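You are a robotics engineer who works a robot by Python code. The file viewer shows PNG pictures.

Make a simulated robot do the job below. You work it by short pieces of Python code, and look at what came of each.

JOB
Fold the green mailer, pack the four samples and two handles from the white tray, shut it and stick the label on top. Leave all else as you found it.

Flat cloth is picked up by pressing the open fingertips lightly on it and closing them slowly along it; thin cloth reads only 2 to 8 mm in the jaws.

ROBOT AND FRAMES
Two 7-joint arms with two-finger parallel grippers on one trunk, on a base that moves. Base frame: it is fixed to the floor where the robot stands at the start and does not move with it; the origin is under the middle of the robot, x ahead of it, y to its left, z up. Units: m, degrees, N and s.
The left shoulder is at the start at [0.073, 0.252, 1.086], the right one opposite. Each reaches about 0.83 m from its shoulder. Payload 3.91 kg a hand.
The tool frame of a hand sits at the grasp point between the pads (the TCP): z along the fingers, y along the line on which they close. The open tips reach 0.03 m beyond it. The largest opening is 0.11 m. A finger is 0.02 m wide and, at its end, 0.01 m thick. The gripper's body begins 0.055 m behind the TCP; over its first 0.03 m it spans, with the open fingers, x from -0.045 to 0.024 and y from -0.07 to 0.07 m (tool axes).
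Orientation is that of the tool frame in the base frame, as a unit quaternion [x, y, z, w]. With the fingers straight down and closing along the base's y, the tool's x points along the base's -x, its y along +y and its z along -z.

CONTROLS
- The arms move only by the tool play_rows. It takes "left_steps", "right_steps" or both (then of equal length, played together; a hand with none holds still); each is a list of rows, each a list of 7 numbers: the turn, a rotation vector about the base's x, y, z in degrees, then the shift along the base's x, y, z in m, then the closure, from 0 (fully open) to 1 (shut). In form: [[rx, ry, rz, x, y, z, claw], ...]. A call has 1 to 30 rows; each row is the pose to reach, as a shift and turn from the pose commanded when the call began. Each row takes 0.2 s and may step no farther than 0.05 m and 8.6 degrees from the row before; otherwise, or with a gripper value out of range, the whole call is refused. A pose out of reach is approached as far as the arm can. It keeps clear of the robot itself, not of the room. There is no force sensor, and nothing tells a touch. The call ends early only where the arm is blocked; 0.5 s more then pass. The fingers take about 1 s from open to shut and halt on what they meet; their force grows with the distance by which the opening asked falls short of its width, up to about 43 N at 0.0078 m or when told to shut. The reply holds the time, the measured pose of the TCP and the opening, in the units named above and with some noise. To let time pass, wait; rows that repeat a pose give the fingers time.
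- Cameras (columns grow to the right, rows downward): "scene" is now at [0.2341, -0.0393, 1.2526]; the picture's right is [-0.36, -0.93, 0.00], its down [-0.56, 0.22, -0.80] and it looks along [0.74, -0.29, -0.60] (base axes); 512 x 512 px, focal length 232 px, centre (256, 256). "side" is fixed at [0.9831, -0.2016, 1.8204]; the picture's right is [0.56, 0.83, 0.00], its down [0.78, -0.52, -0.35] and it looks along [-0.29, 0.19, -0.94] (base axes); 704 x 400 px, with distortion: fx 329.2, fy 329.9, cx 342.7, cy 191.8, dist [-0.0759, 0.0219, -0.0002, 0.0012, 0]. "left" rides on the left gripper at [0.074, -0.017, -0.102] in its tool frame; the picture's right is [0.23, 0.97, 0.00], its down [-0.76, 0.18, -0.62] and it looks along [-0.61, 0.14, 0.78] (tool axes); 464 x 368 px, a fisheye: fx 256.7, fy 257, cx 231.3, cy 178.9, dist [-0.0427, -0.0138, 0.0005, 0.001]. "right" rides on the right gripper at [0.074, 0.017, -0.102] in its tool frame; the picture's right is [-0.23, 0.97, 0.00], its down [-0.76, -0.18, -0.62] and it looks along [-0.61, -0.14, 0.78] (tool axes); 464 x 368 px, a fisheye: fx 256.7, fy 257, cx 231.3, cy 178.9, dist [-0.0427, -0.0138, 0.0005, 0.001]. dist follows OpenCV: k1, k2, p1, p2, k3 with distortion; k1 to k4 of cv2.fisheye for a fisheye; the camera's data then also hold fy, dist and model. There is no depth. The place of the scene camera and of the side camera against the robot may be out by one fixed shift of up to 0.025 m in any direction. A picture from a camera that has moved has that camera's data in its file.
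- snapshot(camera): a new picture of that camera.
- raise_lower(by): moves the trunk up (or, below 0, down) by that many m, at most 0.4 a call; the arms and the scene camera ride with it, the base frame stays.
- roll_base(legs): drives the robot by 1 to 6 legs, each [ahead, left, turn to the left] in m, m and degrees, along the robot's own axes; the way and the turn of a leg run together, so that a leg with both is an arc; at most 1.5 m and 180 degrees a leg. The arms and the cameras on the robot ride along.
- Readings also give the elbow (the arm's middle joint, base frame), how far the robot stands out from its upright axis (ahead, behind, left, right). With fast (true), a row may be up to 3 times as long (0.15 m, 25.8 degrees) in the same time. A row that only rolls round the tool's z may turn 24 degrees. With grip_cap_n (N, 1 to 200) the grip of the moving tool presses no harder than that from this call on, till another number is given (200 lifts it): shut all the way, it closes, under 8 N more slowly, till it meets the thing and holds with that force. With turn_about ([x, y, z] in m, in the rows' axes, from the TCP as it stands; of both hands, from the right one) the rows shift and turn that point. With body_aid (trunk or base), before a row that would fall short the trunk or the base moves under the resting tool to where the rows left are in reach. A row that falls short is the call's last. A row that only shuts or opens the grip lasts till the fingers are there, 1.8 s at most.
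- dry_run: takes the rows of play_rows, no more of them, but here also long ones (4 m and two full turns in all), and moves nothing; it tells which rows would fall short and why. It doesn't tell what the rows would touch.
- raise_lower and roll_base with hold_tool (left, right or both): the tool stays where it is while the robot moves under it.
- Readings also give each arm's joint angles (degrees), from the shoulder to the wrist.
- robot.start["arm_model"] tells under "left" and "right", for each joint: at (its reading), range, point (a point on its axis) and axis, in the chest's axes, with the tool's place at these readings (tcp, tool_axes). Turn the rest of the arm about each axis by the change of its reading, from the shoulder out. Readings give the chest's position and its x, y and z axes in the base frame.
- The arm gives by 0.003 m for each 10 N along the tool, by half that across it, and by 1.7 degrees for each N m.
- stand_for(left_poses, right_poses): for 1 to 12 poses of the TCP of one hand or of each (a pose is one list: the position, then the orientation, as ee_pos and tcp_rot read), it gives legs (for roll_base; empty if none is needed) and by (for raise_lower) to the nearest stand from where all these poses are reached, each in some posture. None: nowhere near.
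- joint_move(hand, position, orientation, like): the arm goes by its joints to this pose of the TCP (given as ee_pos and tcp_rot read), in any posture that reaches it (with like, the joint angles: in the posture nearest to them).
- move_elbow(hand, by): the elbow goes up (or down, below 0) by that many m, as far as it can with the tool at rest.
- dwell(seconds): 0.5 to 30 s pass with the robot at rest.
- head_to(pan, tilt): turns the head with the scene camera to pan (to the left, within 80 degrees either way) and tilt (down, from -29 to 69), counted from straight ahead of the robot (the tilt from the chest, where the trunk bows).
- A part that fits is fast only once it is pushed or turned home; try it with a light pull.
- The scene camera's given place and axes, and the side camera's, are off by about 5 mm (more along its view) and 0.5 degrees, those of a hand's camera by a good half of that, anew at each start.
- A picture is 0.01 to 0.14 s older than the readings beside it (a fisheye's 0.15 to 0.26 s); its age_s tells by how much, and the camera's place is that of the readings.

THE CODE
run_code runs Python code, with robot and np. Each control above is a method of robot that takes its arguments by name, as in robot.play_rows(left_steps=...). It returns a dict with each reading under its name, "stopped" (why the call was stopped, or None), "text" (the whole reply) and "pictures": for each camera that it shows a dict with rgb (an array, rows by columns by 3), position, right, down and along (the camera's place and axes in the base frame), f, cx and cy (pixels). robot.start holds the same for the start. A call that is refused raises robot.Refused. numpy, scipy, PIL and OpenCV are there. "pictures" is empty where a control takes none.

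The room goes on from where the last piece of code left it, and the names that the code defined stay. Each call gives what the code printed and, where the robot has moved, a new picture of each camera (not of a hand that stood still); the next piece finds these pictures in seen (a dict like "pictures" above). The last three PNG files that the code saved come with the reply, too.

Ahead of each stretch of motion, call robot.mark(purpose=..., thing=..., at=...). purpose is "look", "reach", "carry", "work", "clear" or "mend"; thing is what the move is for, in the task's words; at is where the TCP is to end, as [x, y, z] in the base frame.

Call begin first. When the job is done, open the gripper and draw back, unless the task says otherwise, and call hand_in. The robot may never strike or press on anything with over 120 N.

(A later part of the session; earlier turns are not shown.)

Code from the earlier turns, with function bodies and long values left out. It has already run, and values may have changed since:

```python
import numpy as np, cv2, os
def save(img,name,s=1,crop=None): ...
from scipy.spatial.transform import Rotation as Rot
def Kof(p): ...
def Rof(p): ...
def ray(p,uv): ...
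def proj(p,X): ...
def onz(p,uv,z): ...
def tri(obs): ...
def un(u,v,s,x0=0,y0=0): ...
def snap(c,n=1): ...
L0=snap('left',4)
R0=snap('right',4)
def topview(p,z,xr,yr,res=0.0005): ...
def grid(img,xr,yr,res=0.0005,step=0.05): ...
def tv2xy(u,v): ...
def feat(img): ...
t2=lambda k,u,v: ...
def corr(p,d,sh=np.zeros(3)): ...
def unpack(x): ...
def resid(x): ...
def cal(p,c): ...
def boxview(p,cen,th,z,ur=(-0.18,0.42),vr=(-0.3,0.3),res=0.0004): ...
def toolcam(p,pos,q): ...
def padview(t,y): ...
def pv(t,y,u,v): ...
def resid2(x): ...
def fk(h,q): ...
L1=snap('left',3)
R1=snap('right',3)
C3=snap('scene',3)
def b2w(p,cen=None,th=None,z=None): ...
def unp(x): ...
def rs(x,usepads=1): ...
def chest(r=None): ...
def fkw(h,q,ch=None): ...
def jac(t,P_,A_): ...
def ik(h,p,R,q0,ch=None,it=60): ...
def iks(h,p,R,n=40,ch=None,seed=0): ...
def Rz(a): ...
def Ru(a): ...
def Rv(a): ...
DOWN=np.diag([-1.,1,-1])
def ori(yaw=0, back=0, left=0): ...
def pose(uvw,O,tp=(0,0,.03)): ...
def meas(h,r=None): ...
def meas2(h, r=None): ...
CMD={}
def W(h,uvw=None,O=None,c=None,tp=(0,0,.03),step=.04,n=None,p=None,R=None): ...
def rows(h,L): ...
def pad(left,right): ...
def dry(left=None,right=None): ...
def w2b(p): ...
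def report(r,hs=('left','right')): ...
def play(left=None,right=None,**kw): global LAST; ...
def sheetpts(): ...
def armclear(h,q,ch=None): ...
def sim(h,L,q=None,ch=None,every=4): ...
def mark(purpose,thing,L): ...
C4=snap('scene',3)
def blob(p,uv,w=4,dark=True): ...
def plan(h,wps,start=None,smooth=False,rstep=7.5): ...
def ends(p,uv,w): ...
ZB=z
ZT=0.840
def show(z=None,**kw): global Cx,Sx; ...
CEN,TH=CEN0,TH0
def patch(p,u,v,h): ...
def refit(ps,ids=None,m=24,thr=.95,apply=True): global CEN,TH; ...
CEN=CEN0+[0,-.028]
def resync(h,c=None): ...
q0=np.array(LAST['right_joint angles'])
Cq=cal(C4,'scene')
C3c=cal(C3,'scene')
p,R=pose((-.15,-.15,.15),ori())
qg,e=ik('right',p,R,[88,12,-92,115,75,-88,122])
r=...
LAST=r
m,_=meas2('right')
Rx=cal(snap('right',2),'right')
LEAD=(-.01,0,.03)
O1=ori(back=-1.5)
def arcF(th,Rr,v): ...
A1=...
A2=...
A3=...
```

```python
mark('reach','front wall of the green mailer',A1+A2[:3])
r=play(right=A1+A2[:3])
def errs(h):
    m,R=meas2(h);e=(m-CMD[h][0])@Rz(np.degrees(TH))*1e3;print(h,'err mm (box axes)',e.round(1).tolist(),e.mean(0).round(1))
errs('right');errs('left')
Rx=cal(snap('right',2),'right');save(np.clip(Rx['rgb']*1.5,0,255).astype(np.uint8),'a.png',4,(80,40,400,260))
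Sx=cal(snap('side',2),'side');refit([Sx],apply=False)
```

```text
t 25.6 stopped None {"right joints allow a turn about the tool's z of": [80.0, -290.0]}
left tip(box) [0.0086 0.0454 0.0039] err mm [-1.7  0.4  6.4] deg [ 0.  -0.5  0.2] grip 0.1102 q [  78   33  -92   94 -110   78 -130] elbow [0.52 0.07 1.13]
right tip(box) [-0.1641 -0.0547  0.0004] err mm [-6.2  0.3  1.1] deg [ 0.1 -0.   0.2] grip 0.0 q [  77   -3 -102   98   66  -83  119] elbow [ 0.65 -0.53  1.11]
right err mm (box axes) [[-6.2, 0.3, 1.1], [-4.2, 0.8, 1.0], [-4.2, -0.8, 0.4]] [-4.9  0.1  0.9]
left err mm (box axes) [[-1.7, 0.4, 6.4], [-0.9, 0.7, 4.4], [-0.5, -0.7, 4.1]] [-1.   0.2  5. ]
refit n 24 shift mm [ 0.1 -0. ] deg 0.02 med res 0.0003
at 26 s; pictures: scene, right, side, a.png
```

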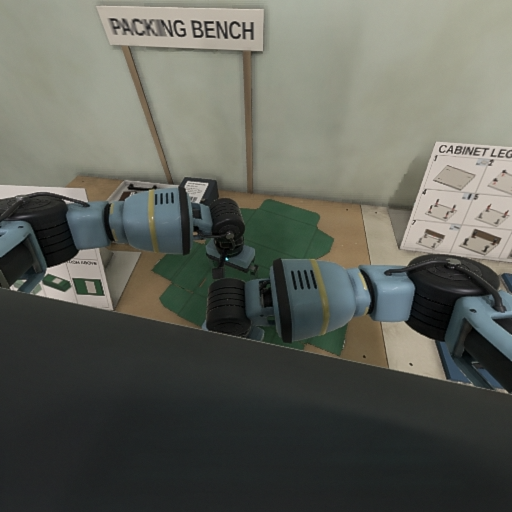

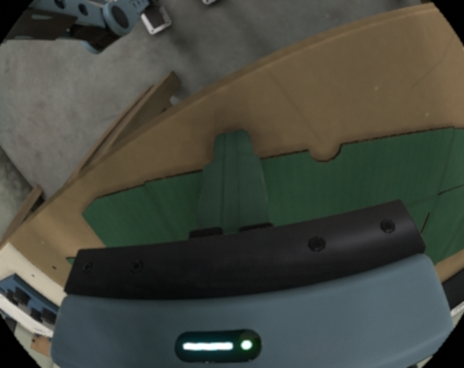

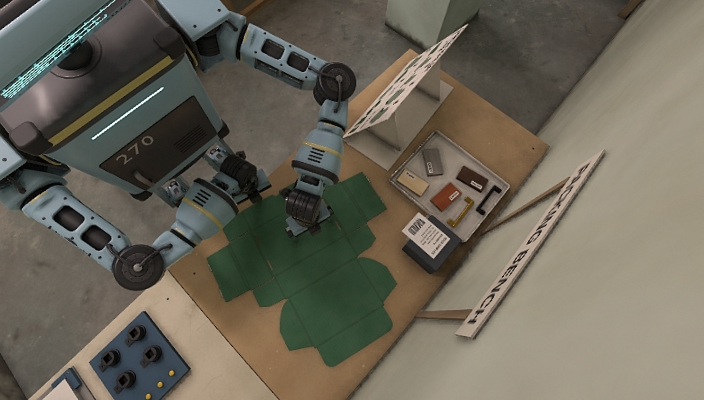

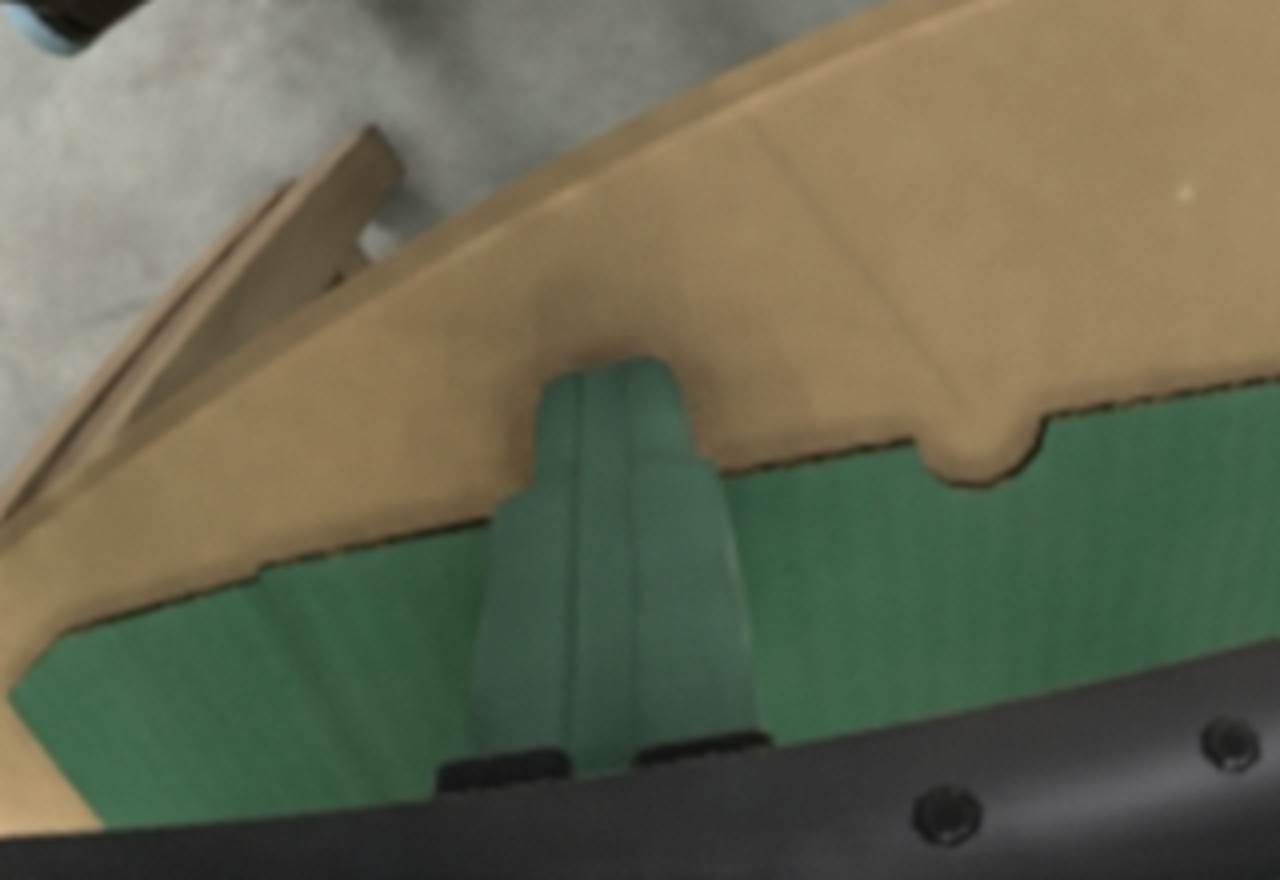

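```python
print(w2b(onz(Rx,un(600,366,4,80,40),ZT)[0]),w2b(onz(Rx,un(730,470,4,80,40),ZT)[0]),w2b(onz(Rx,un(480,517,4,80,40),ZT)[0]))
A2=plan('right',[W('right',arcF(t,.0705-.001*t/30,-.055),O1,tp=LEAD,n=1) for t in(2,5,9,14,19,24,30)])
mark('work','front wall of the green mailer',A2)
r=play(right=A2)
errs('right');errs('left')
Rx=cal(snap('right',2),'right');save(np.clip(Rx['rgb']*1.5,0,255).astype(np.uint8),'a.png',3)
```

```text
[-0.1709 -0.0548  0.    ] [-0.1493 -0.0394  0.    ] [-0.1494 -0.0795  0.    ]
t 27.6 stopped None {"right joints allow a turn about the tool's z of": [70.0, -290.0]}
left tip(box) [0.0089 0.0453 0.0039] err mm [-1.3  0.3  6.4] deg [ 0.  -0.3  0.5] grip 0.1101 q [  78   33  -92   94 -110   78 -129] elbow [0.52 0.07 1.13]
right tip(box) [-0.1498 -0.0566  0.0371] err mm [-1.2 -1.6  1.1] deg [-0.  -0.1 -0. ] grip 0.0 q [ 80  -2 -98 101  69 -86 118] elbow [ 0.66 -0.53  1.13]
right err mm (box axes) [[-1.2, -1.6, 1.1], [0.4, 0.4, 1.8], [0.6, -1.6, -0.1]] [-0.1 -0.9  0.9]
left err mm (box axes) [[-1.3, 0.3, 6.4], [-0.7, 0.7, 4.2], [-0.1, -1.7, 4.0]] [-0.7 -0.2  4.9]
at 28 s; pictures: scene, right, side, a.png
```

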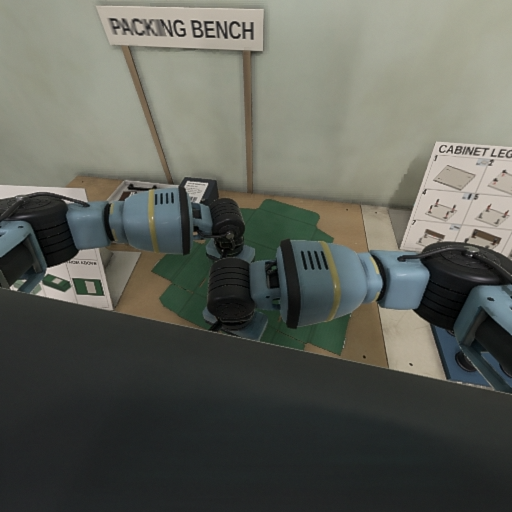

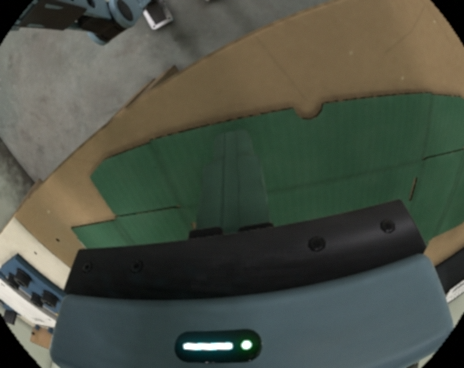

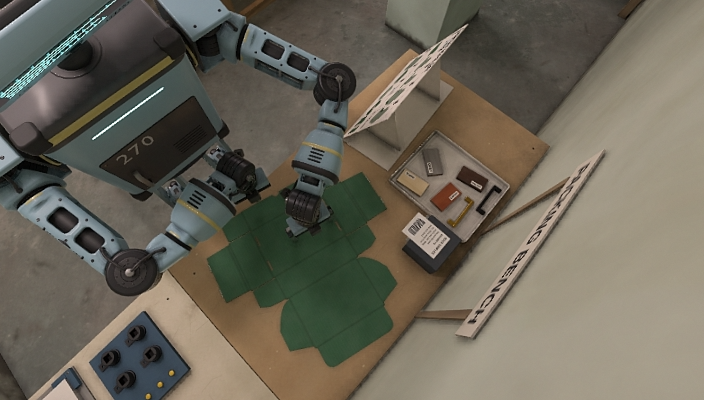

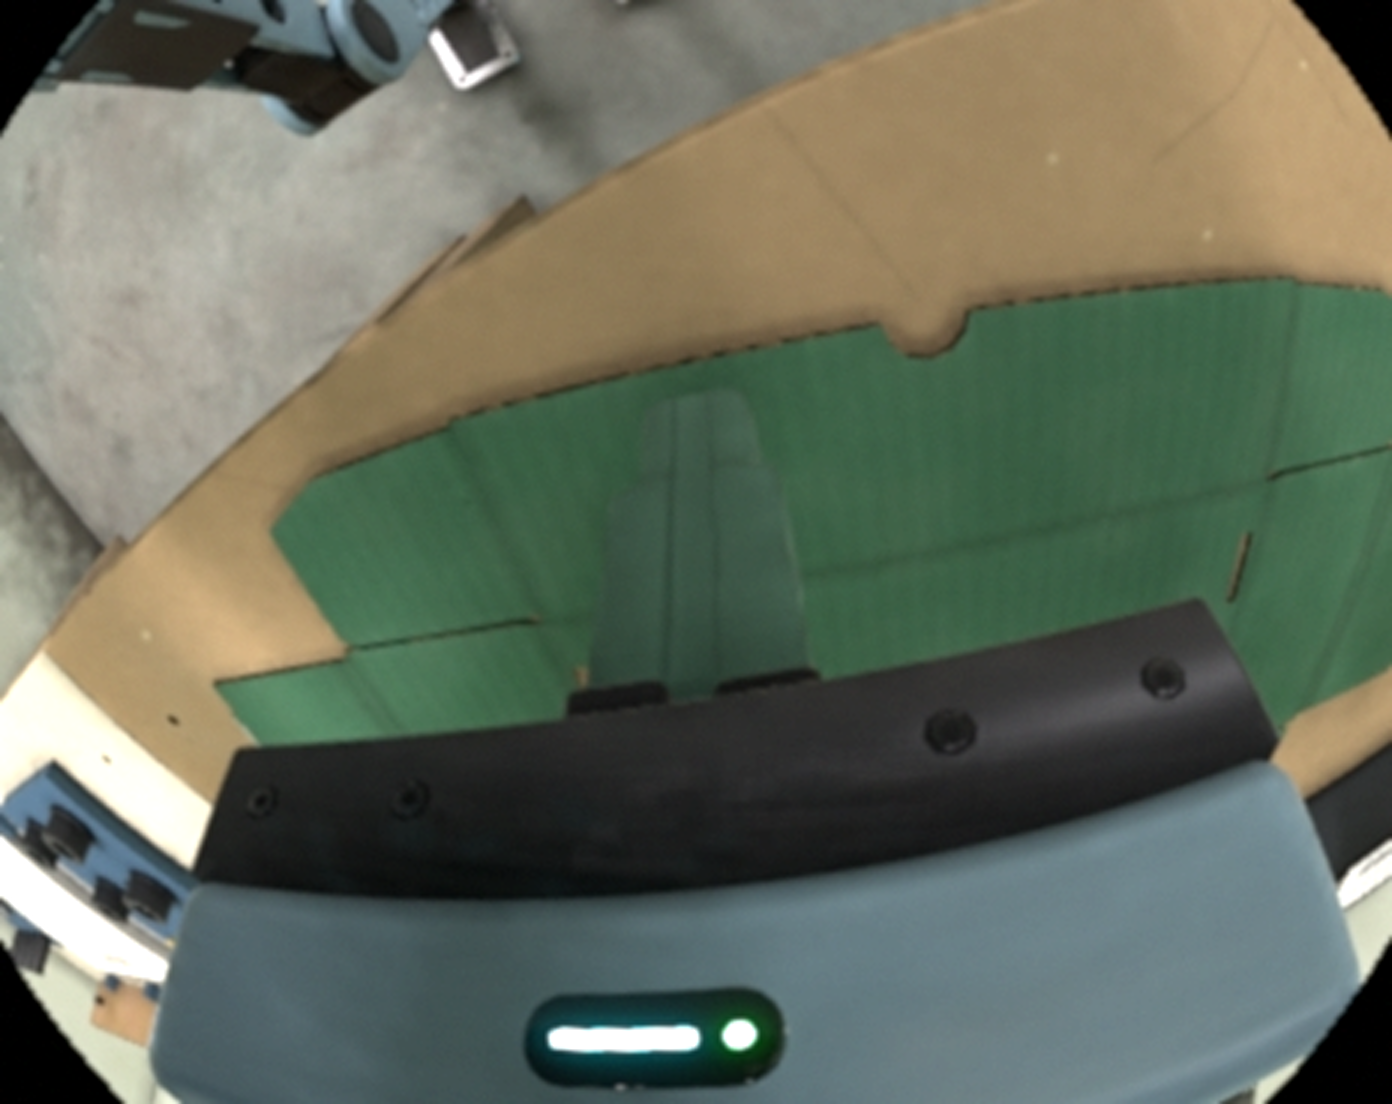

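```python
Sx=cal(snap('side',3),'side');Lx=cal(snap('left',3),'left');Rx=cal(snap('right',3),'right')
refit([Sx],apply=False)
save(np.vstack([boxview(Rx,CEN,TH,ZB,ur=(-.17,-.04),vr=(-.22,.22),res=.0003),boxview(Sx,CEN,TH,ZB,ur=(-.17,-.04),vr=(-.22,.22),res=.0003)]),'a.png')
save(np.clip(Rx['rgb']*1.5,0,255).astype(np.uint8),'b.png',10,(190,95,340,165))
```

```text
refit n 24 shift mm [ 1. -0.] deg 0.28 med res 0.0002
at 28 s; pictures: a.png, b.png
```

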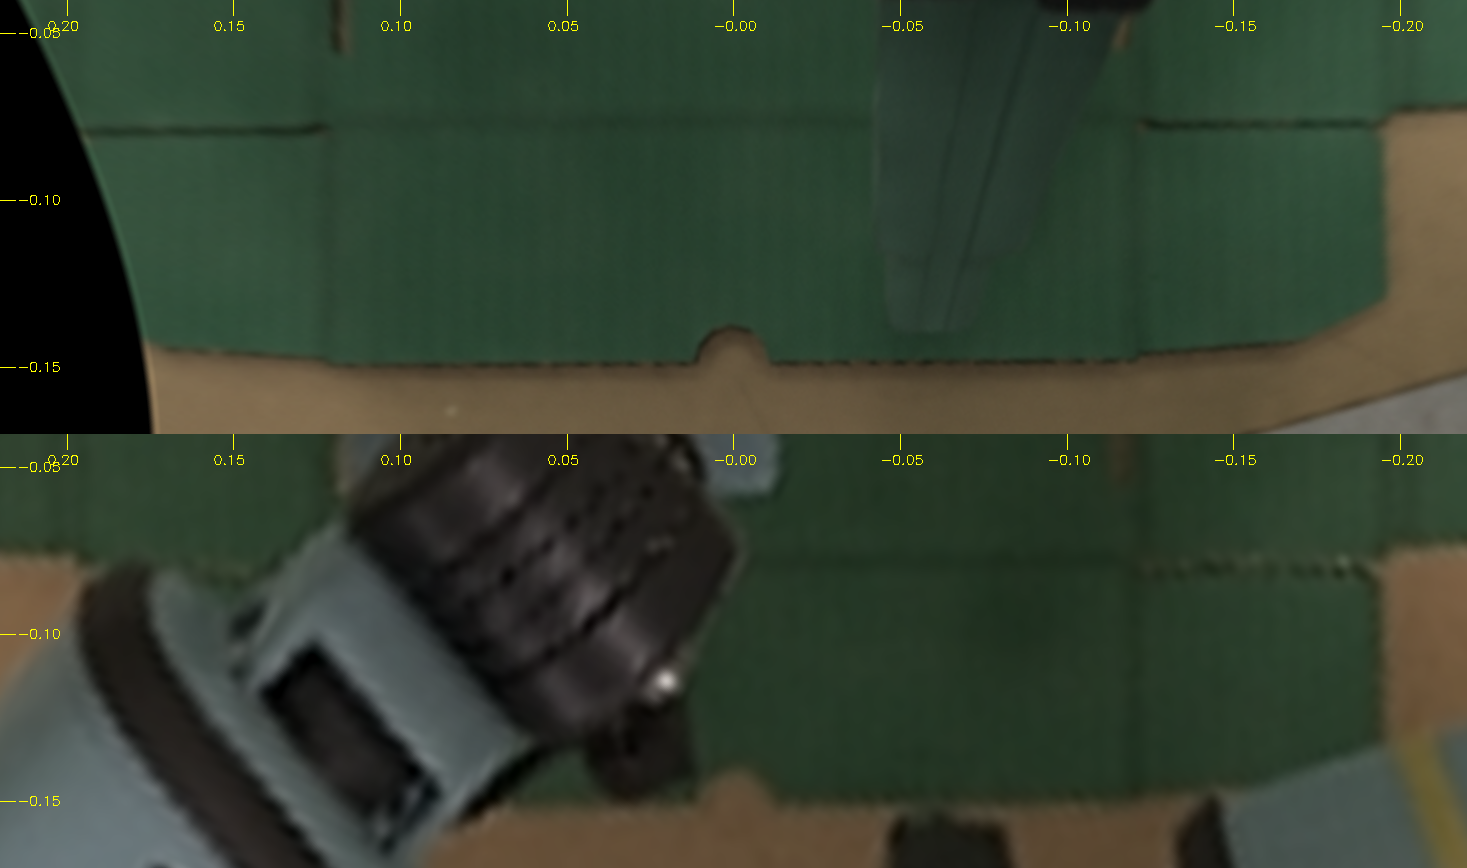

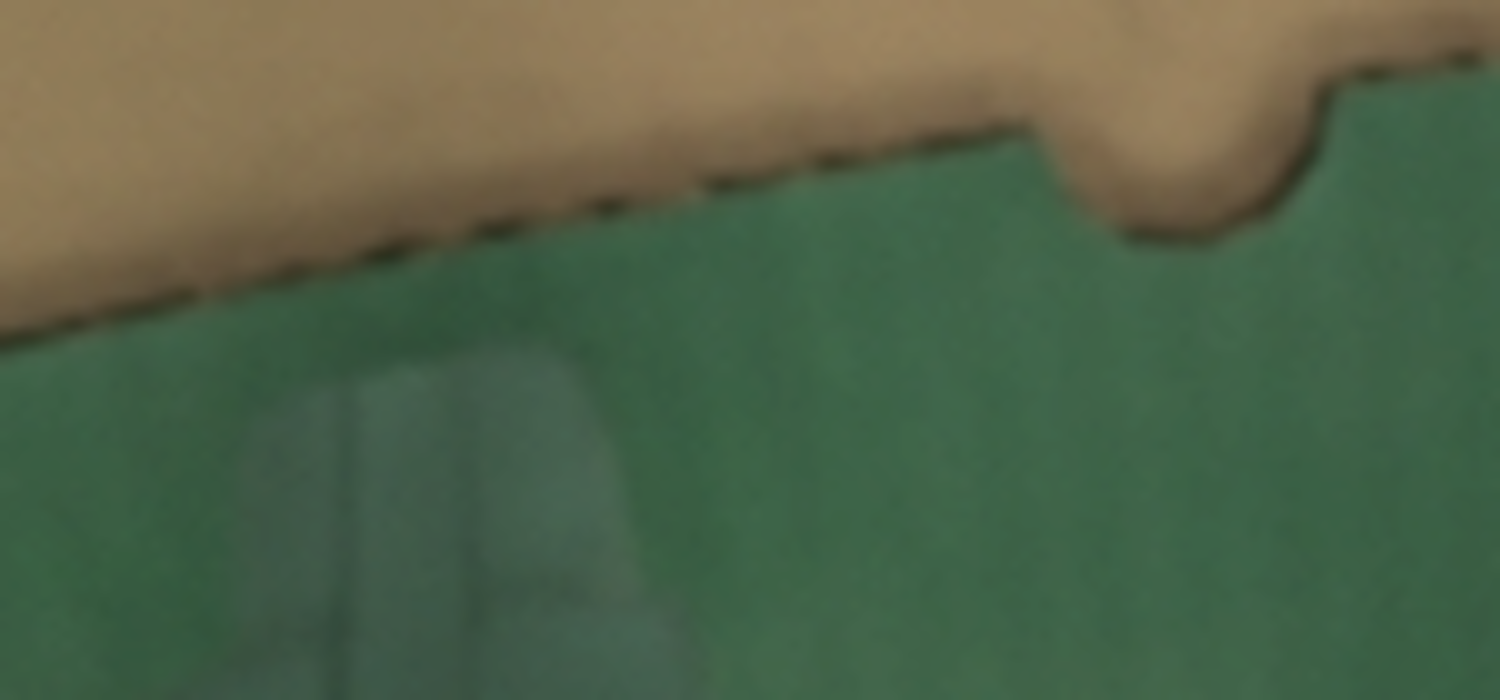

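```python
refit([Sx])
O1=ori(back=0)
A1=plan('right',[W('right',(-.156,-.055,.022),O1,tp=LEAD,step=.025),W('right',(-.158,-.055,.006),O1,tp=LEAD,step=.016),W('right',(-.156,-.055,.0),O1,tp=LEAD,step=.006),W('right',(-.149,-.055,.0),O1,tp=LEAD,step=.004)]
   +[W('right',arcF(t,.0705,-.055),O1,tp=LEAD,n=1) for t in(3,7,12)])
mark('work','front wall of the green mailer',A1)
r=play(right=A1)
errs('right');errs('left')
def frontangle(Rx):
    save(boxview(Rx,CEN,TH,ZB,ur=(-.17,-.04),vr=(-.25,.22),res=.0003),'b.png')
Rx=cal(snap('right',2),'right');save(np.clip(Rx['rgb']*1.5,0,255).astype(np.uint8),'a.png',3);frontangle(Rx)
```

```text
refit n 24 shift mm [ 1. -0.] deg 0.28 med res 0.0002
CEN [ 0.7022 -0.1947] -3.500761926234009
t 30.2 stopped None {"right joints allow a turn about the tool's z of": [80.0, -290.0]}
left tip(box) [0.0097 0.0441 0.0026] err mm [ 0.3 -0.8  5.1] deg [-0.1 -0.3  0.5] grip 0.1101 q [  78   33  -92   94 -110   78 -129] elbow [0.52 0.07 1.13]
right tip(box) [-0.1594 -0.055   0.0158] err mm [-2.  -0.1  0.1] deg [0.1 0.  0.3] grip 0.0 q [  78   -3 -101  100   66  -84  119] elbow [ 0.65 -0.53  1.12]
right err mm (box axes) [[-2.0, -0.1, 0.1], [1.2, -0.4, 0.8], [-1.0, 0.7, 1.1]] [-0.6  0.1  0.7]
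left err mm (box axes) [[0.3, -0.8, 5.1], [-1.0, -1.3, 5.2], [-1.0, 0.4, 6.4]] [-0.6 -0.6  5.6]
at 30 s; pictures: scene, right, side, a.png, b.png
```

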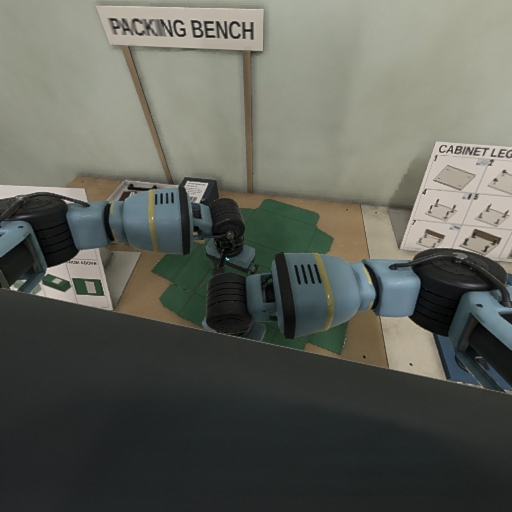

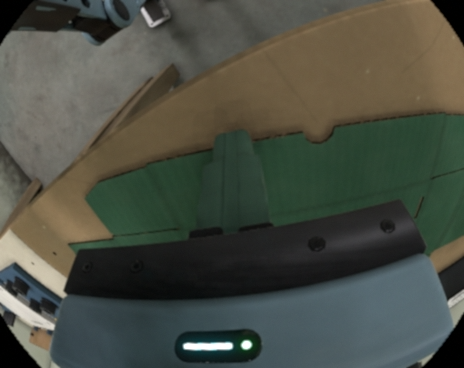

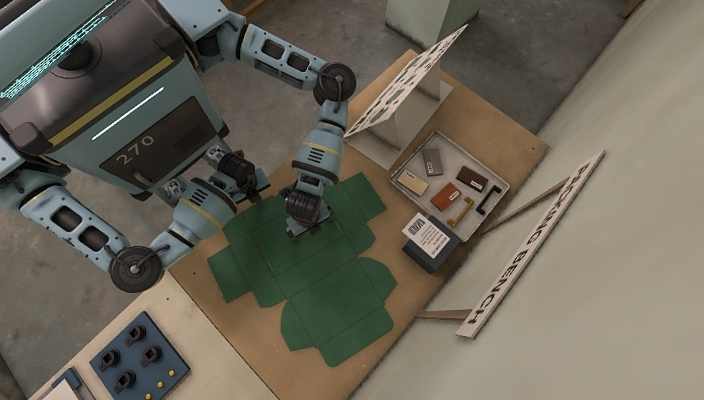

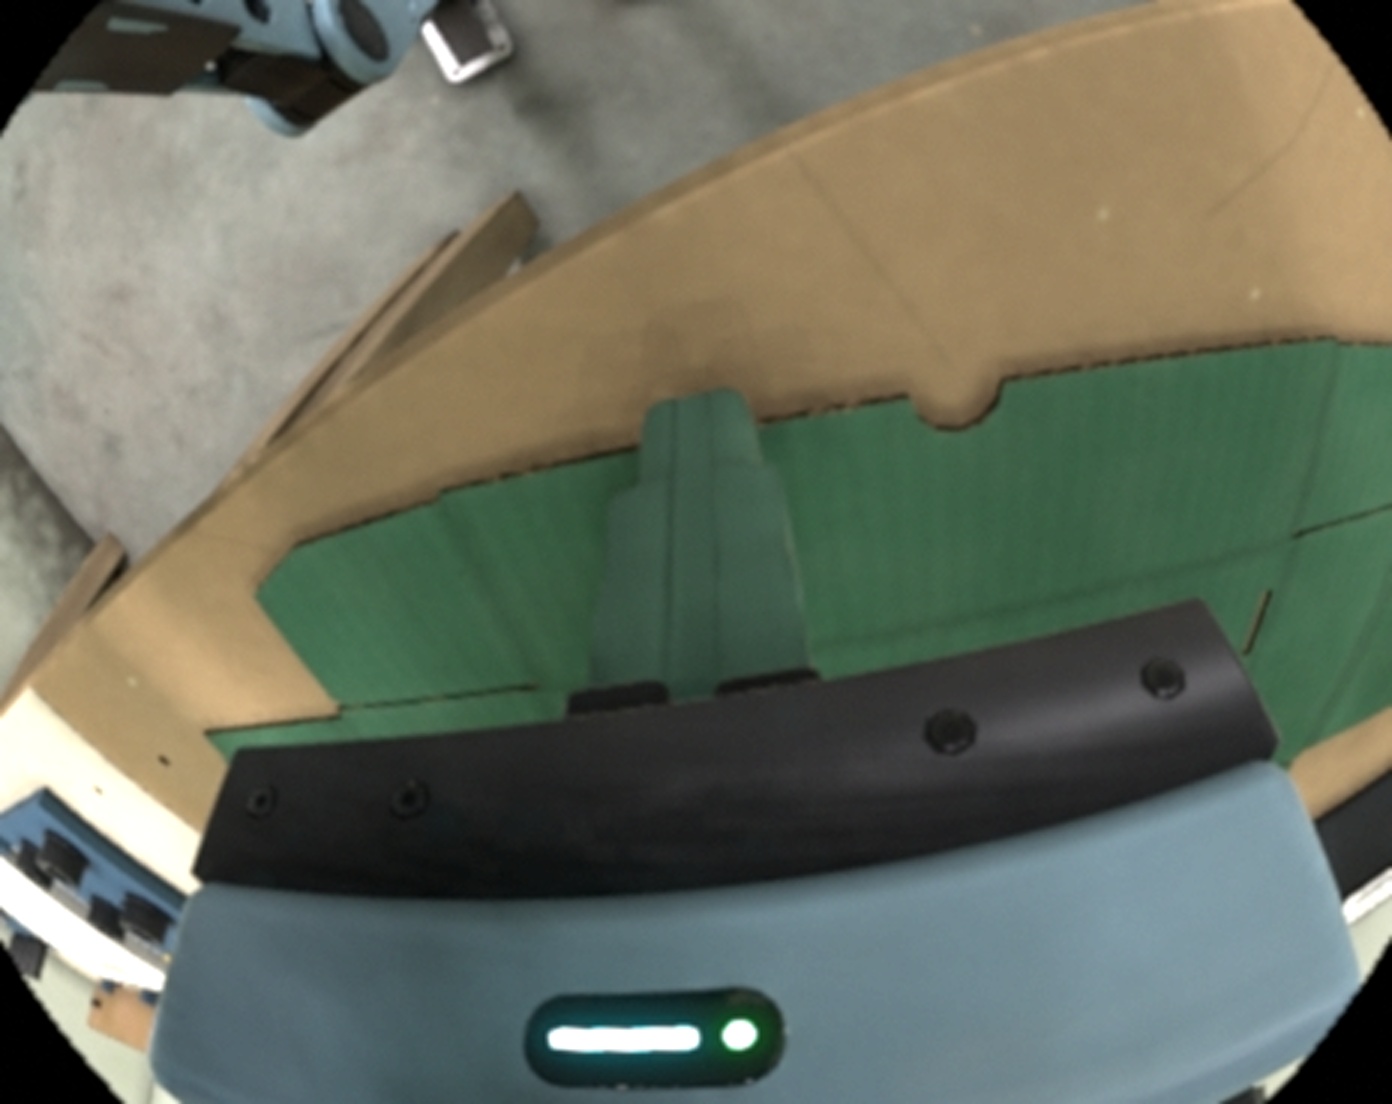

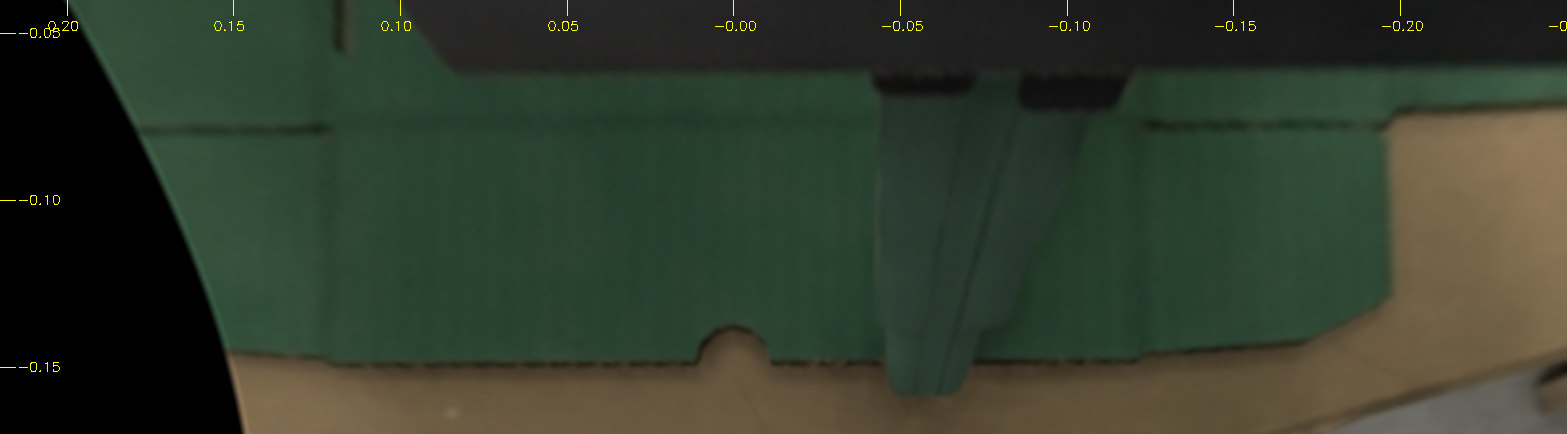

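```python
A1=plan('right',[W('right',(-.156,-.055,.008),O1,tp=LEAD,step=.012),W('right',(-.155,-.055,.001),O1,tp=LEAD,step=.007),W('right',(-.1465,-.055,.001),O1,tp=LEAD,step=.003)])
mark('mend','front wall of the green mailer',A1)
r=play(right=A1)
def errs(h):
    m,R=meas2(h);Rb=Rz(np.degrees(TH));e=(m-CMD[h][0])@Rb*1e3
    cp=robot.snapshot(camera=h)['pictures'][h];Rc=Rof(cp)@RCT[h].T;Rf=fkw(h,LAST[h+'_joint angles'])[1]
    a=[(np.degrees(Rot.from_matrix(X@CMD[h][1].T).as_rotvec())@Rb).round(1).tolist() for X in (R,Rc,Rf)]
    print(h,'err mm',e.round(1).tolist(),e.mean(0).round(1),'deg',a)
RCT={'left':Rot.from_matrix([DOWN.T@Rof(L0),DOWN.T@Rof(L1)]).mean().as_matrix(),'right':Rot.from_matrix([DOWN.T@Rof(R0),DOWN.T@Rof(R1)]).mean().as_matrix()}
errs('right');errs('left')
Rx=cal(snap('right',2),'right');save(np.clip(Rx['rgb']*1.5,0,255).astype(np.uint8),'a.png',4,(80,40,400,260));frontangle(Rx)
Sx=cal(snap('side',2),'side');refit([Sx],apply=False)
Lx=cal(snap('left',2),'left');save(np.clip(Lx['rgb']*1.8,0,255).astype(np.uint8),'c.png',3)
```

```text
t 31.8 stopped None {"right joints allow a turn about the tool's z of": [80.0, -290.0]}
left tip(box) [0.01   0.0441 0.0027] err mm [ 0.5 -0.8  5.2] deg [-0.1 -0.5  0.5] grip 0.1102 q [  78   33  -92   94 -110   78 -129] elbow [0.52 0.07 1.13]
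right tip(box) [-0.1602 -0.0551  0.0011] err mm [-3.4 -0.1  0.1] deg [-0.   0.5  0.4] grip 0.0 q [  77   -3 -102   99   65  -83  118] elbow [ 0.64 -0.53  1.11]
right err mm [[-3.4, -0.1, 0.1], [-2.1, -0.2, 0.5], [-3.2, 0.7, 2.0]] [-2.9  0.1  0.9] deg [[-0.0, 0.5, 0.4], [-0.2, 0.5, 0.4], [-0.0, 0.5, 0.3]]
left err mm [[0.5, -0.8, 5.2], [-0.7, -1.1, 5.4], [-0.8, 0.6, 6.3]] [-0.3 -0.5  5.6] deg [[-0.1, -0.5, 0.5], [-0.1, -0.6, 0.4], [-0.0, -0.4, 0.4]]
refit n 23 shift mm [1.8 0.1] deg 0.61 med res 0.0003
at 32 s; pictures: scene, right, side, a.png, b.png, c.png
```

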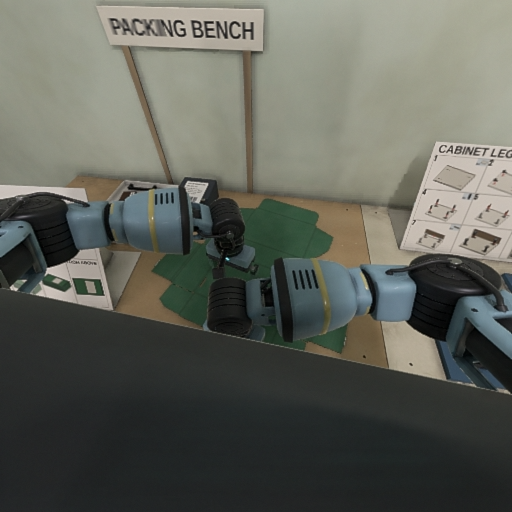

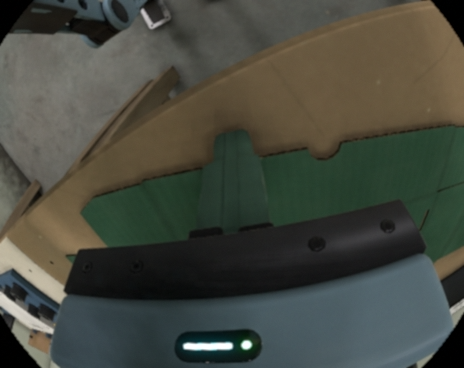

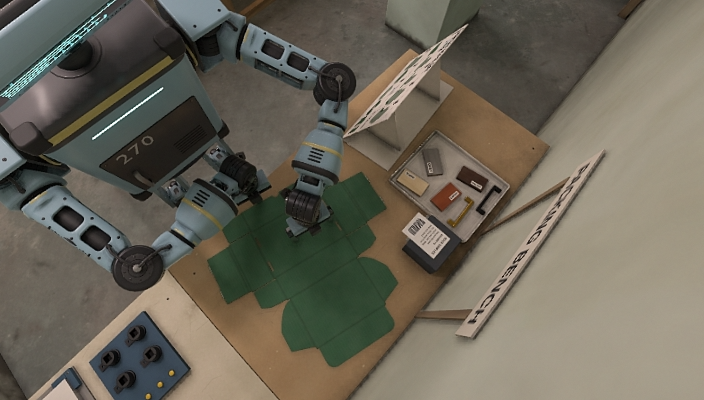

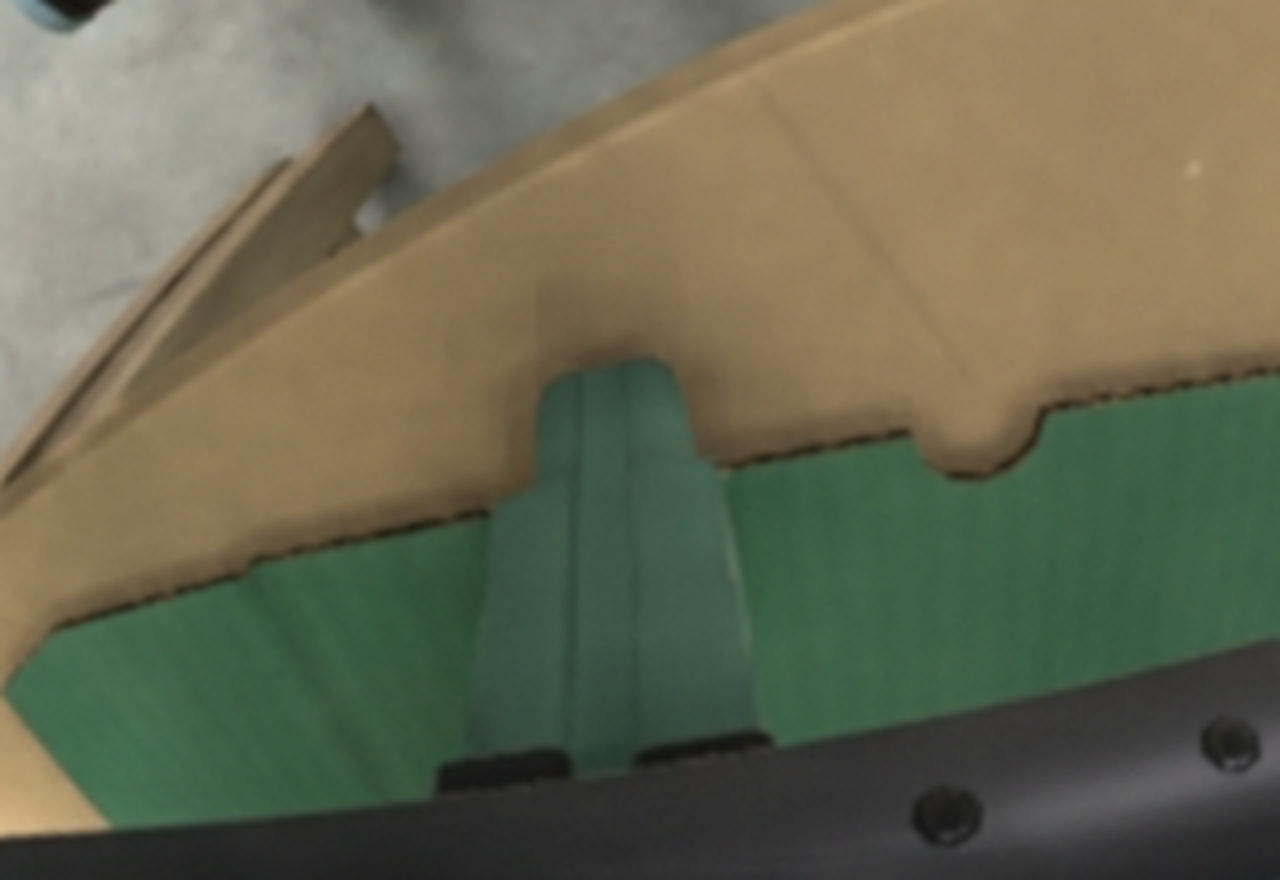

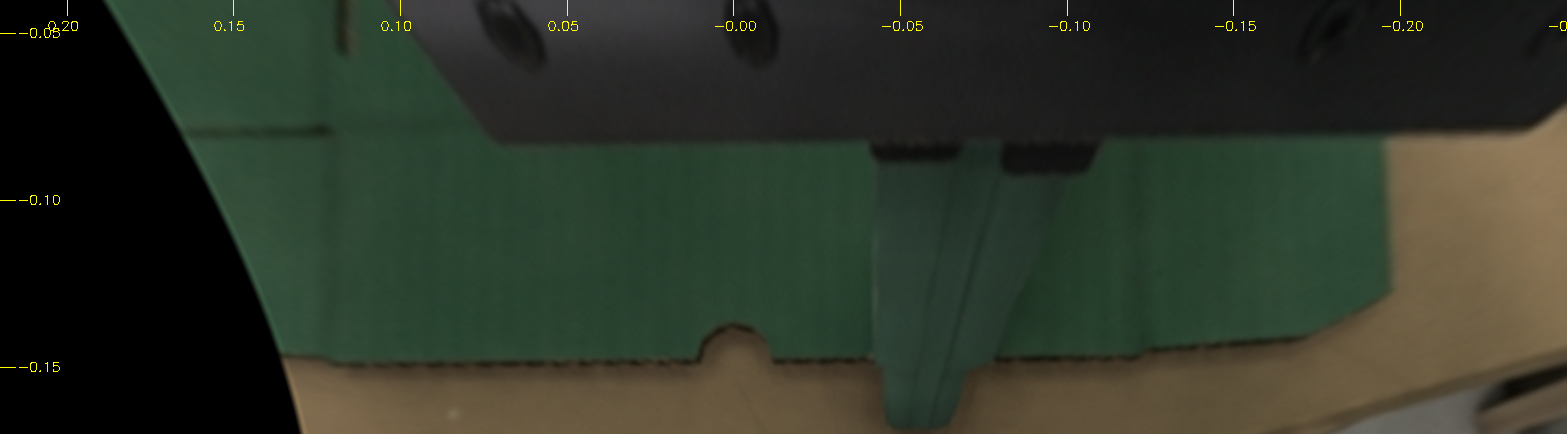

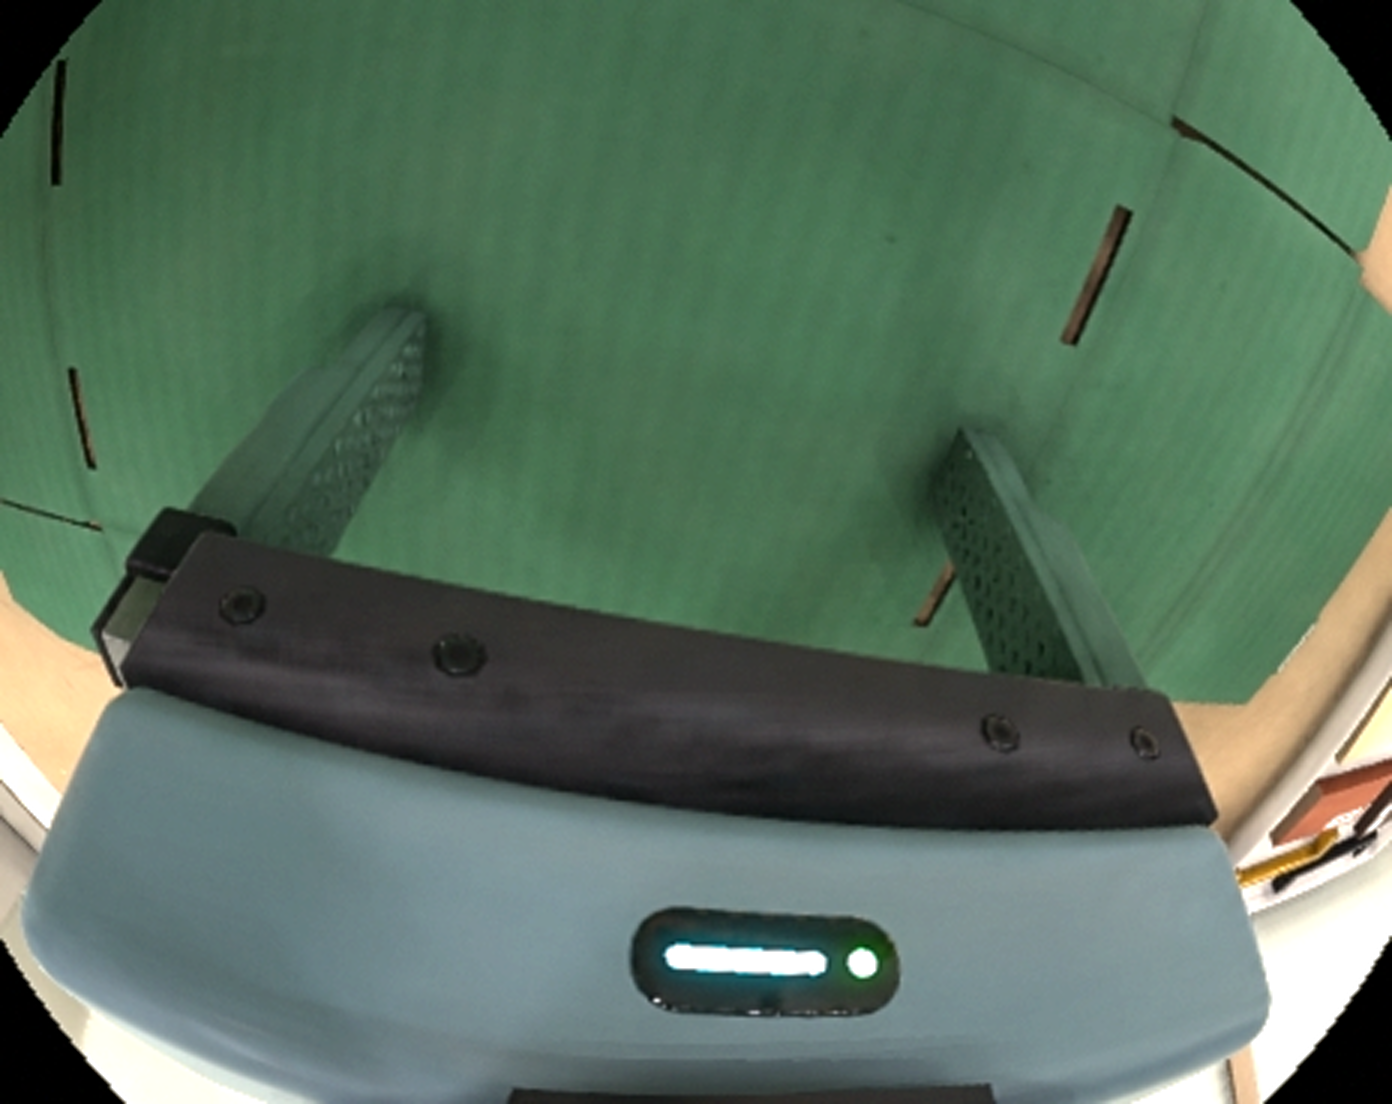

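```python
A1=plan('right',[W('right',(-.1462,-.055,.004),O1,tp=LEAD,n=1),W('right',(-.1455,-.055,.0075),O1,tp=LEAD,n=1),W('right',(-.1445,-.055,.011),O1,tp=LEAD,n=1)])
mark('work','front wall of the green mailer',A1)
r=play(right=A1)
errs('right')
Rx=cal(snap('right',2),'right');save(np.clip(Rx['rgb']*1.5,0,255).astype(np.uint8),'a.png',4,(80,40,400,260));frontangle(Rx)
Sx=cal(snap('side',2),'side');refit([Sx],apply=False)
```

```text
t 32.7 stopped None {"right joints allow a turn about the tool's z of": [80.0, -290.0]}
left tip(box) [0.0101 0.044  0.0026] err mm [ 0.7 -0.9  5.1] deg [-0.1 -0.3  0.5] grip 0.1102 q [  79   33  -92   94 -110   78 -129] elbow [0.52 0.07 1.13]
right tip(box) [-0.1547 -0.055   0.0118] err mm [-0.2  0.   0.8] deg [0.  0.  0.3] grip 0.0 q [  79   -2 -102   99   66  -83  119] elbow [ 0.66 -0.53  1.12]
right err mm [[-0.2, 0.0, 0.8], [1.4, 1.1, -0.1], [-0.3, 0.9, 1.7]] [0.3 0.7 0.8] deg [[0.0, 0.0, 0.3], [-0.0, 0.0, 0.2], [0.1, 0.2, 0.2]]
refit n 23 shift mm [3. 0.] deg 1.05 med res 0.0002
at 33 s; pictures: scene, right, side, a.png, b.png
```

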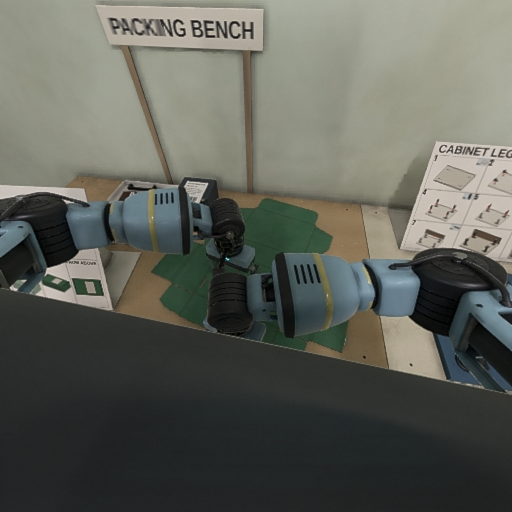

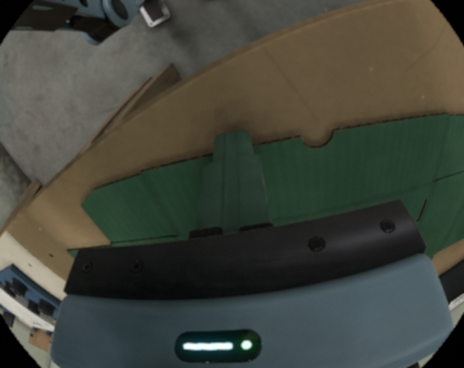

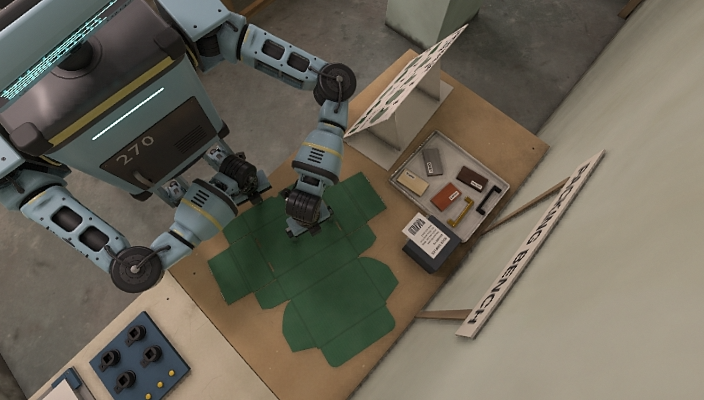

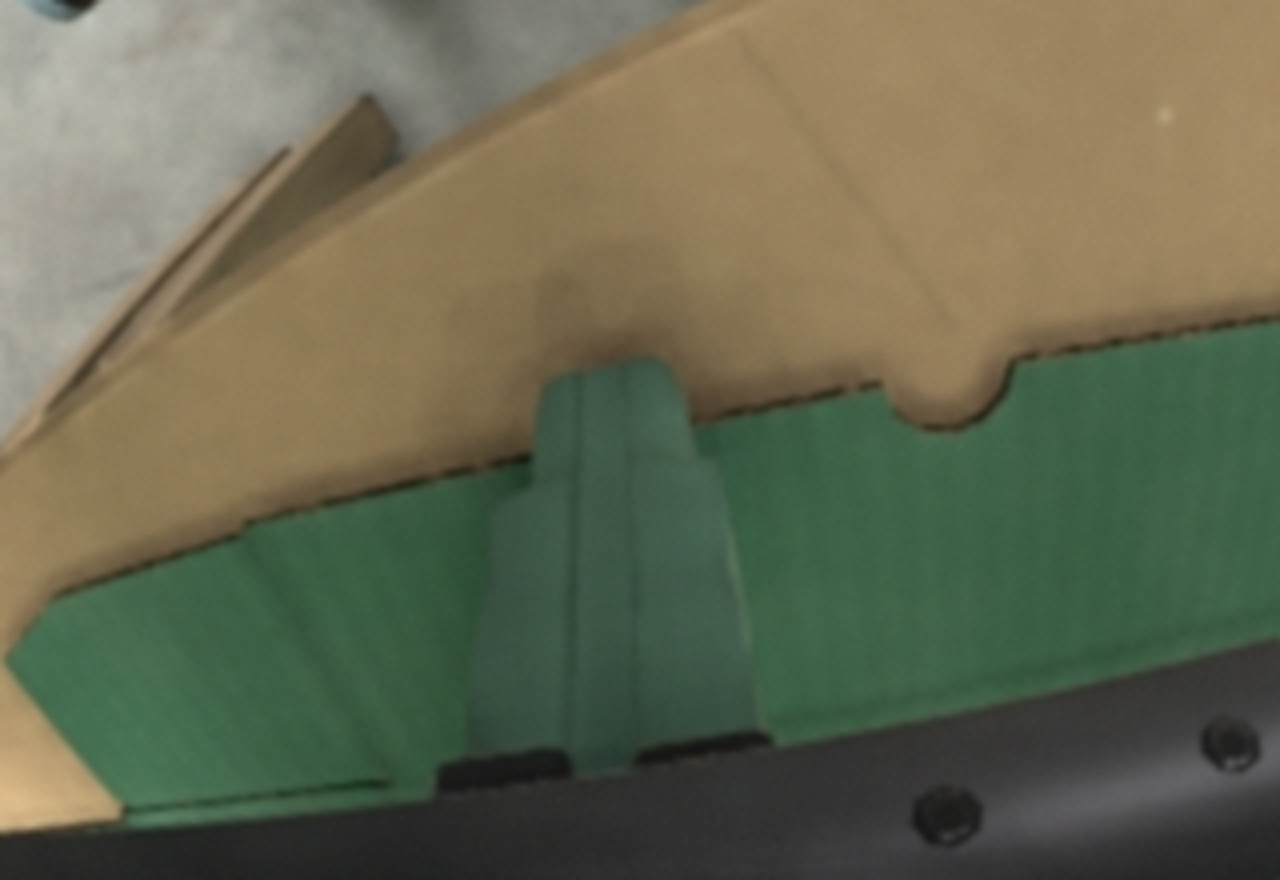

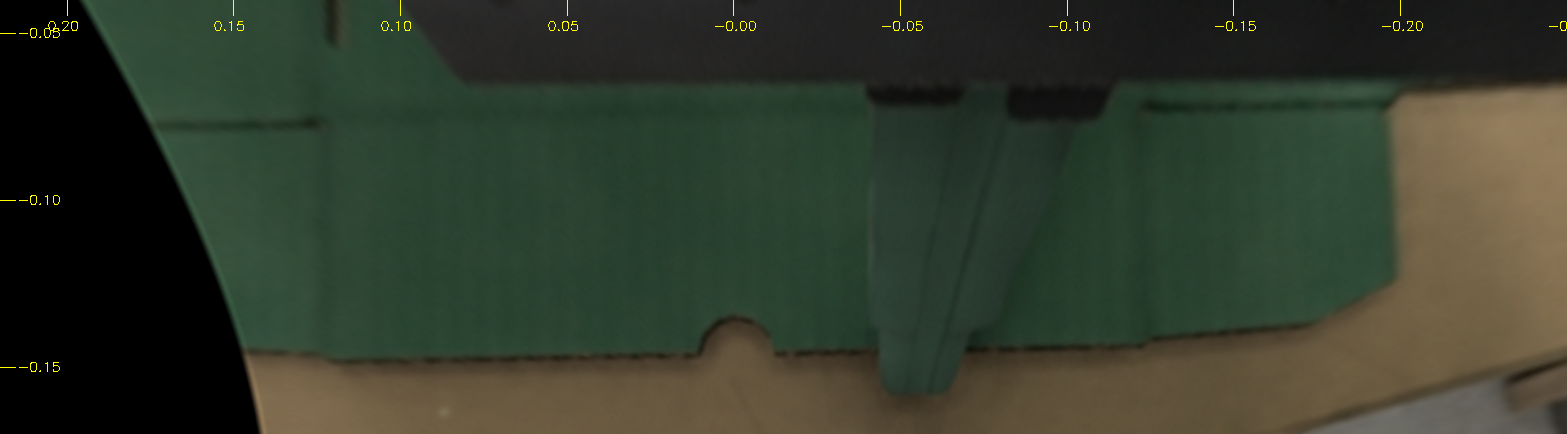

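```python
refit([Sx])
PADP=(0,.055,.03);PADM=(0,-.055,.03)
O2=ori(90,back=14)
A1=plan('right',[W('right',(-.160,-.075,.03),ori(45,back=7),c=.5,tp=(0,.03,.03),step=.03),W('right',(-.160,-.08,.012),O2,c=0,tp=PADP,step=.03),W('right',(-.157,-.08,.0015),O2,tp=PADP,step=.006),W('right',(-.146,-.08,.0015),O2,tp=PADP,step=.003)],smooth=1)
A2=plan('right',[W('right',arcF(t,.0665,-.08),O2,tp=PADP,n=1) for t in(3,7,11,16,22)],start=A1[-1])
sim('right',A1+A2,every=6);dry(right=A1+A2)
for p,R,c in A1[::2]:
    g=.055*(1-c);print(w2b(p+R@[0,g,.03]),w2b(p+R@[0,-g,.03]))
```

```text
refit n 23 shift mm [3. 0.] deg 1.05 med res 0.0002
CEN [ 0.7052 -0.1948] -2.4460876201853528
  right 5 [  87.    1. -108.  109.   66.  -82.   87.] err 0.0000 elbow [ 0.67 -0.54  1.16] sheet 0.33
  right 11 [  93.   -2. -114.  107.   66.  -78.   51.] err 0.0000 elbow [ 0.67 -0.53  1.19] sheet 0.33
  right 17 [  94.   -3. -117.  104.   64.  -74.   38.] err 0.0000 elbow [ 0.67 -0.52  1.2 ] sheet 0.32
  right 23 [  96.   -2. -115.  105.   66.  -75.   37.] err 0.0001 elbow [ 0.68 -0.53  1.21] sheet 0.32
  right 24 [  97.   -2. -115.  105.   67.  -75.   36.] err 0.0001 elbow [ 0.68 -0.53  1.22] sheet 0.33
right max err 0.0001 min sheet clearance 0.297
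dry 25 rows: every row is in reach
[-0.1561 -0.0547  0.014 ] [-0.1554 -0.0625  0.0141]
[-0.1539 -0.0602  0.0199] [-0.1464 -0.0825  0.0205]
[-0.1548 -0.0672  0.0253] [-0.1342 -0.1006  0.0275]
[-0.1578 -0.0746  0.0292] [-0.1192 -0.1135  0.0339]
[-0.1593 -0.0731  0.0256] [-0.1002 -0.1107  0.0353]
[-0.1605 -0.073   0.0204] [-0.0805 -0.1016  0.0363]
[-0.1607 -0.0768  0.0148] [-0.0618 -0.0882  0.0378]
[-0.1585 -0.08    0.0068] [-0.0518 -0.08    0.0334]
[-0.1543 -0.08    0.0015] [-0.0475 -0.08    0.0281]
[-0.1488 -0.08    0.0015] [-0.042  -0.08    0.0281]
at 33 s; pictures: scene, side
```

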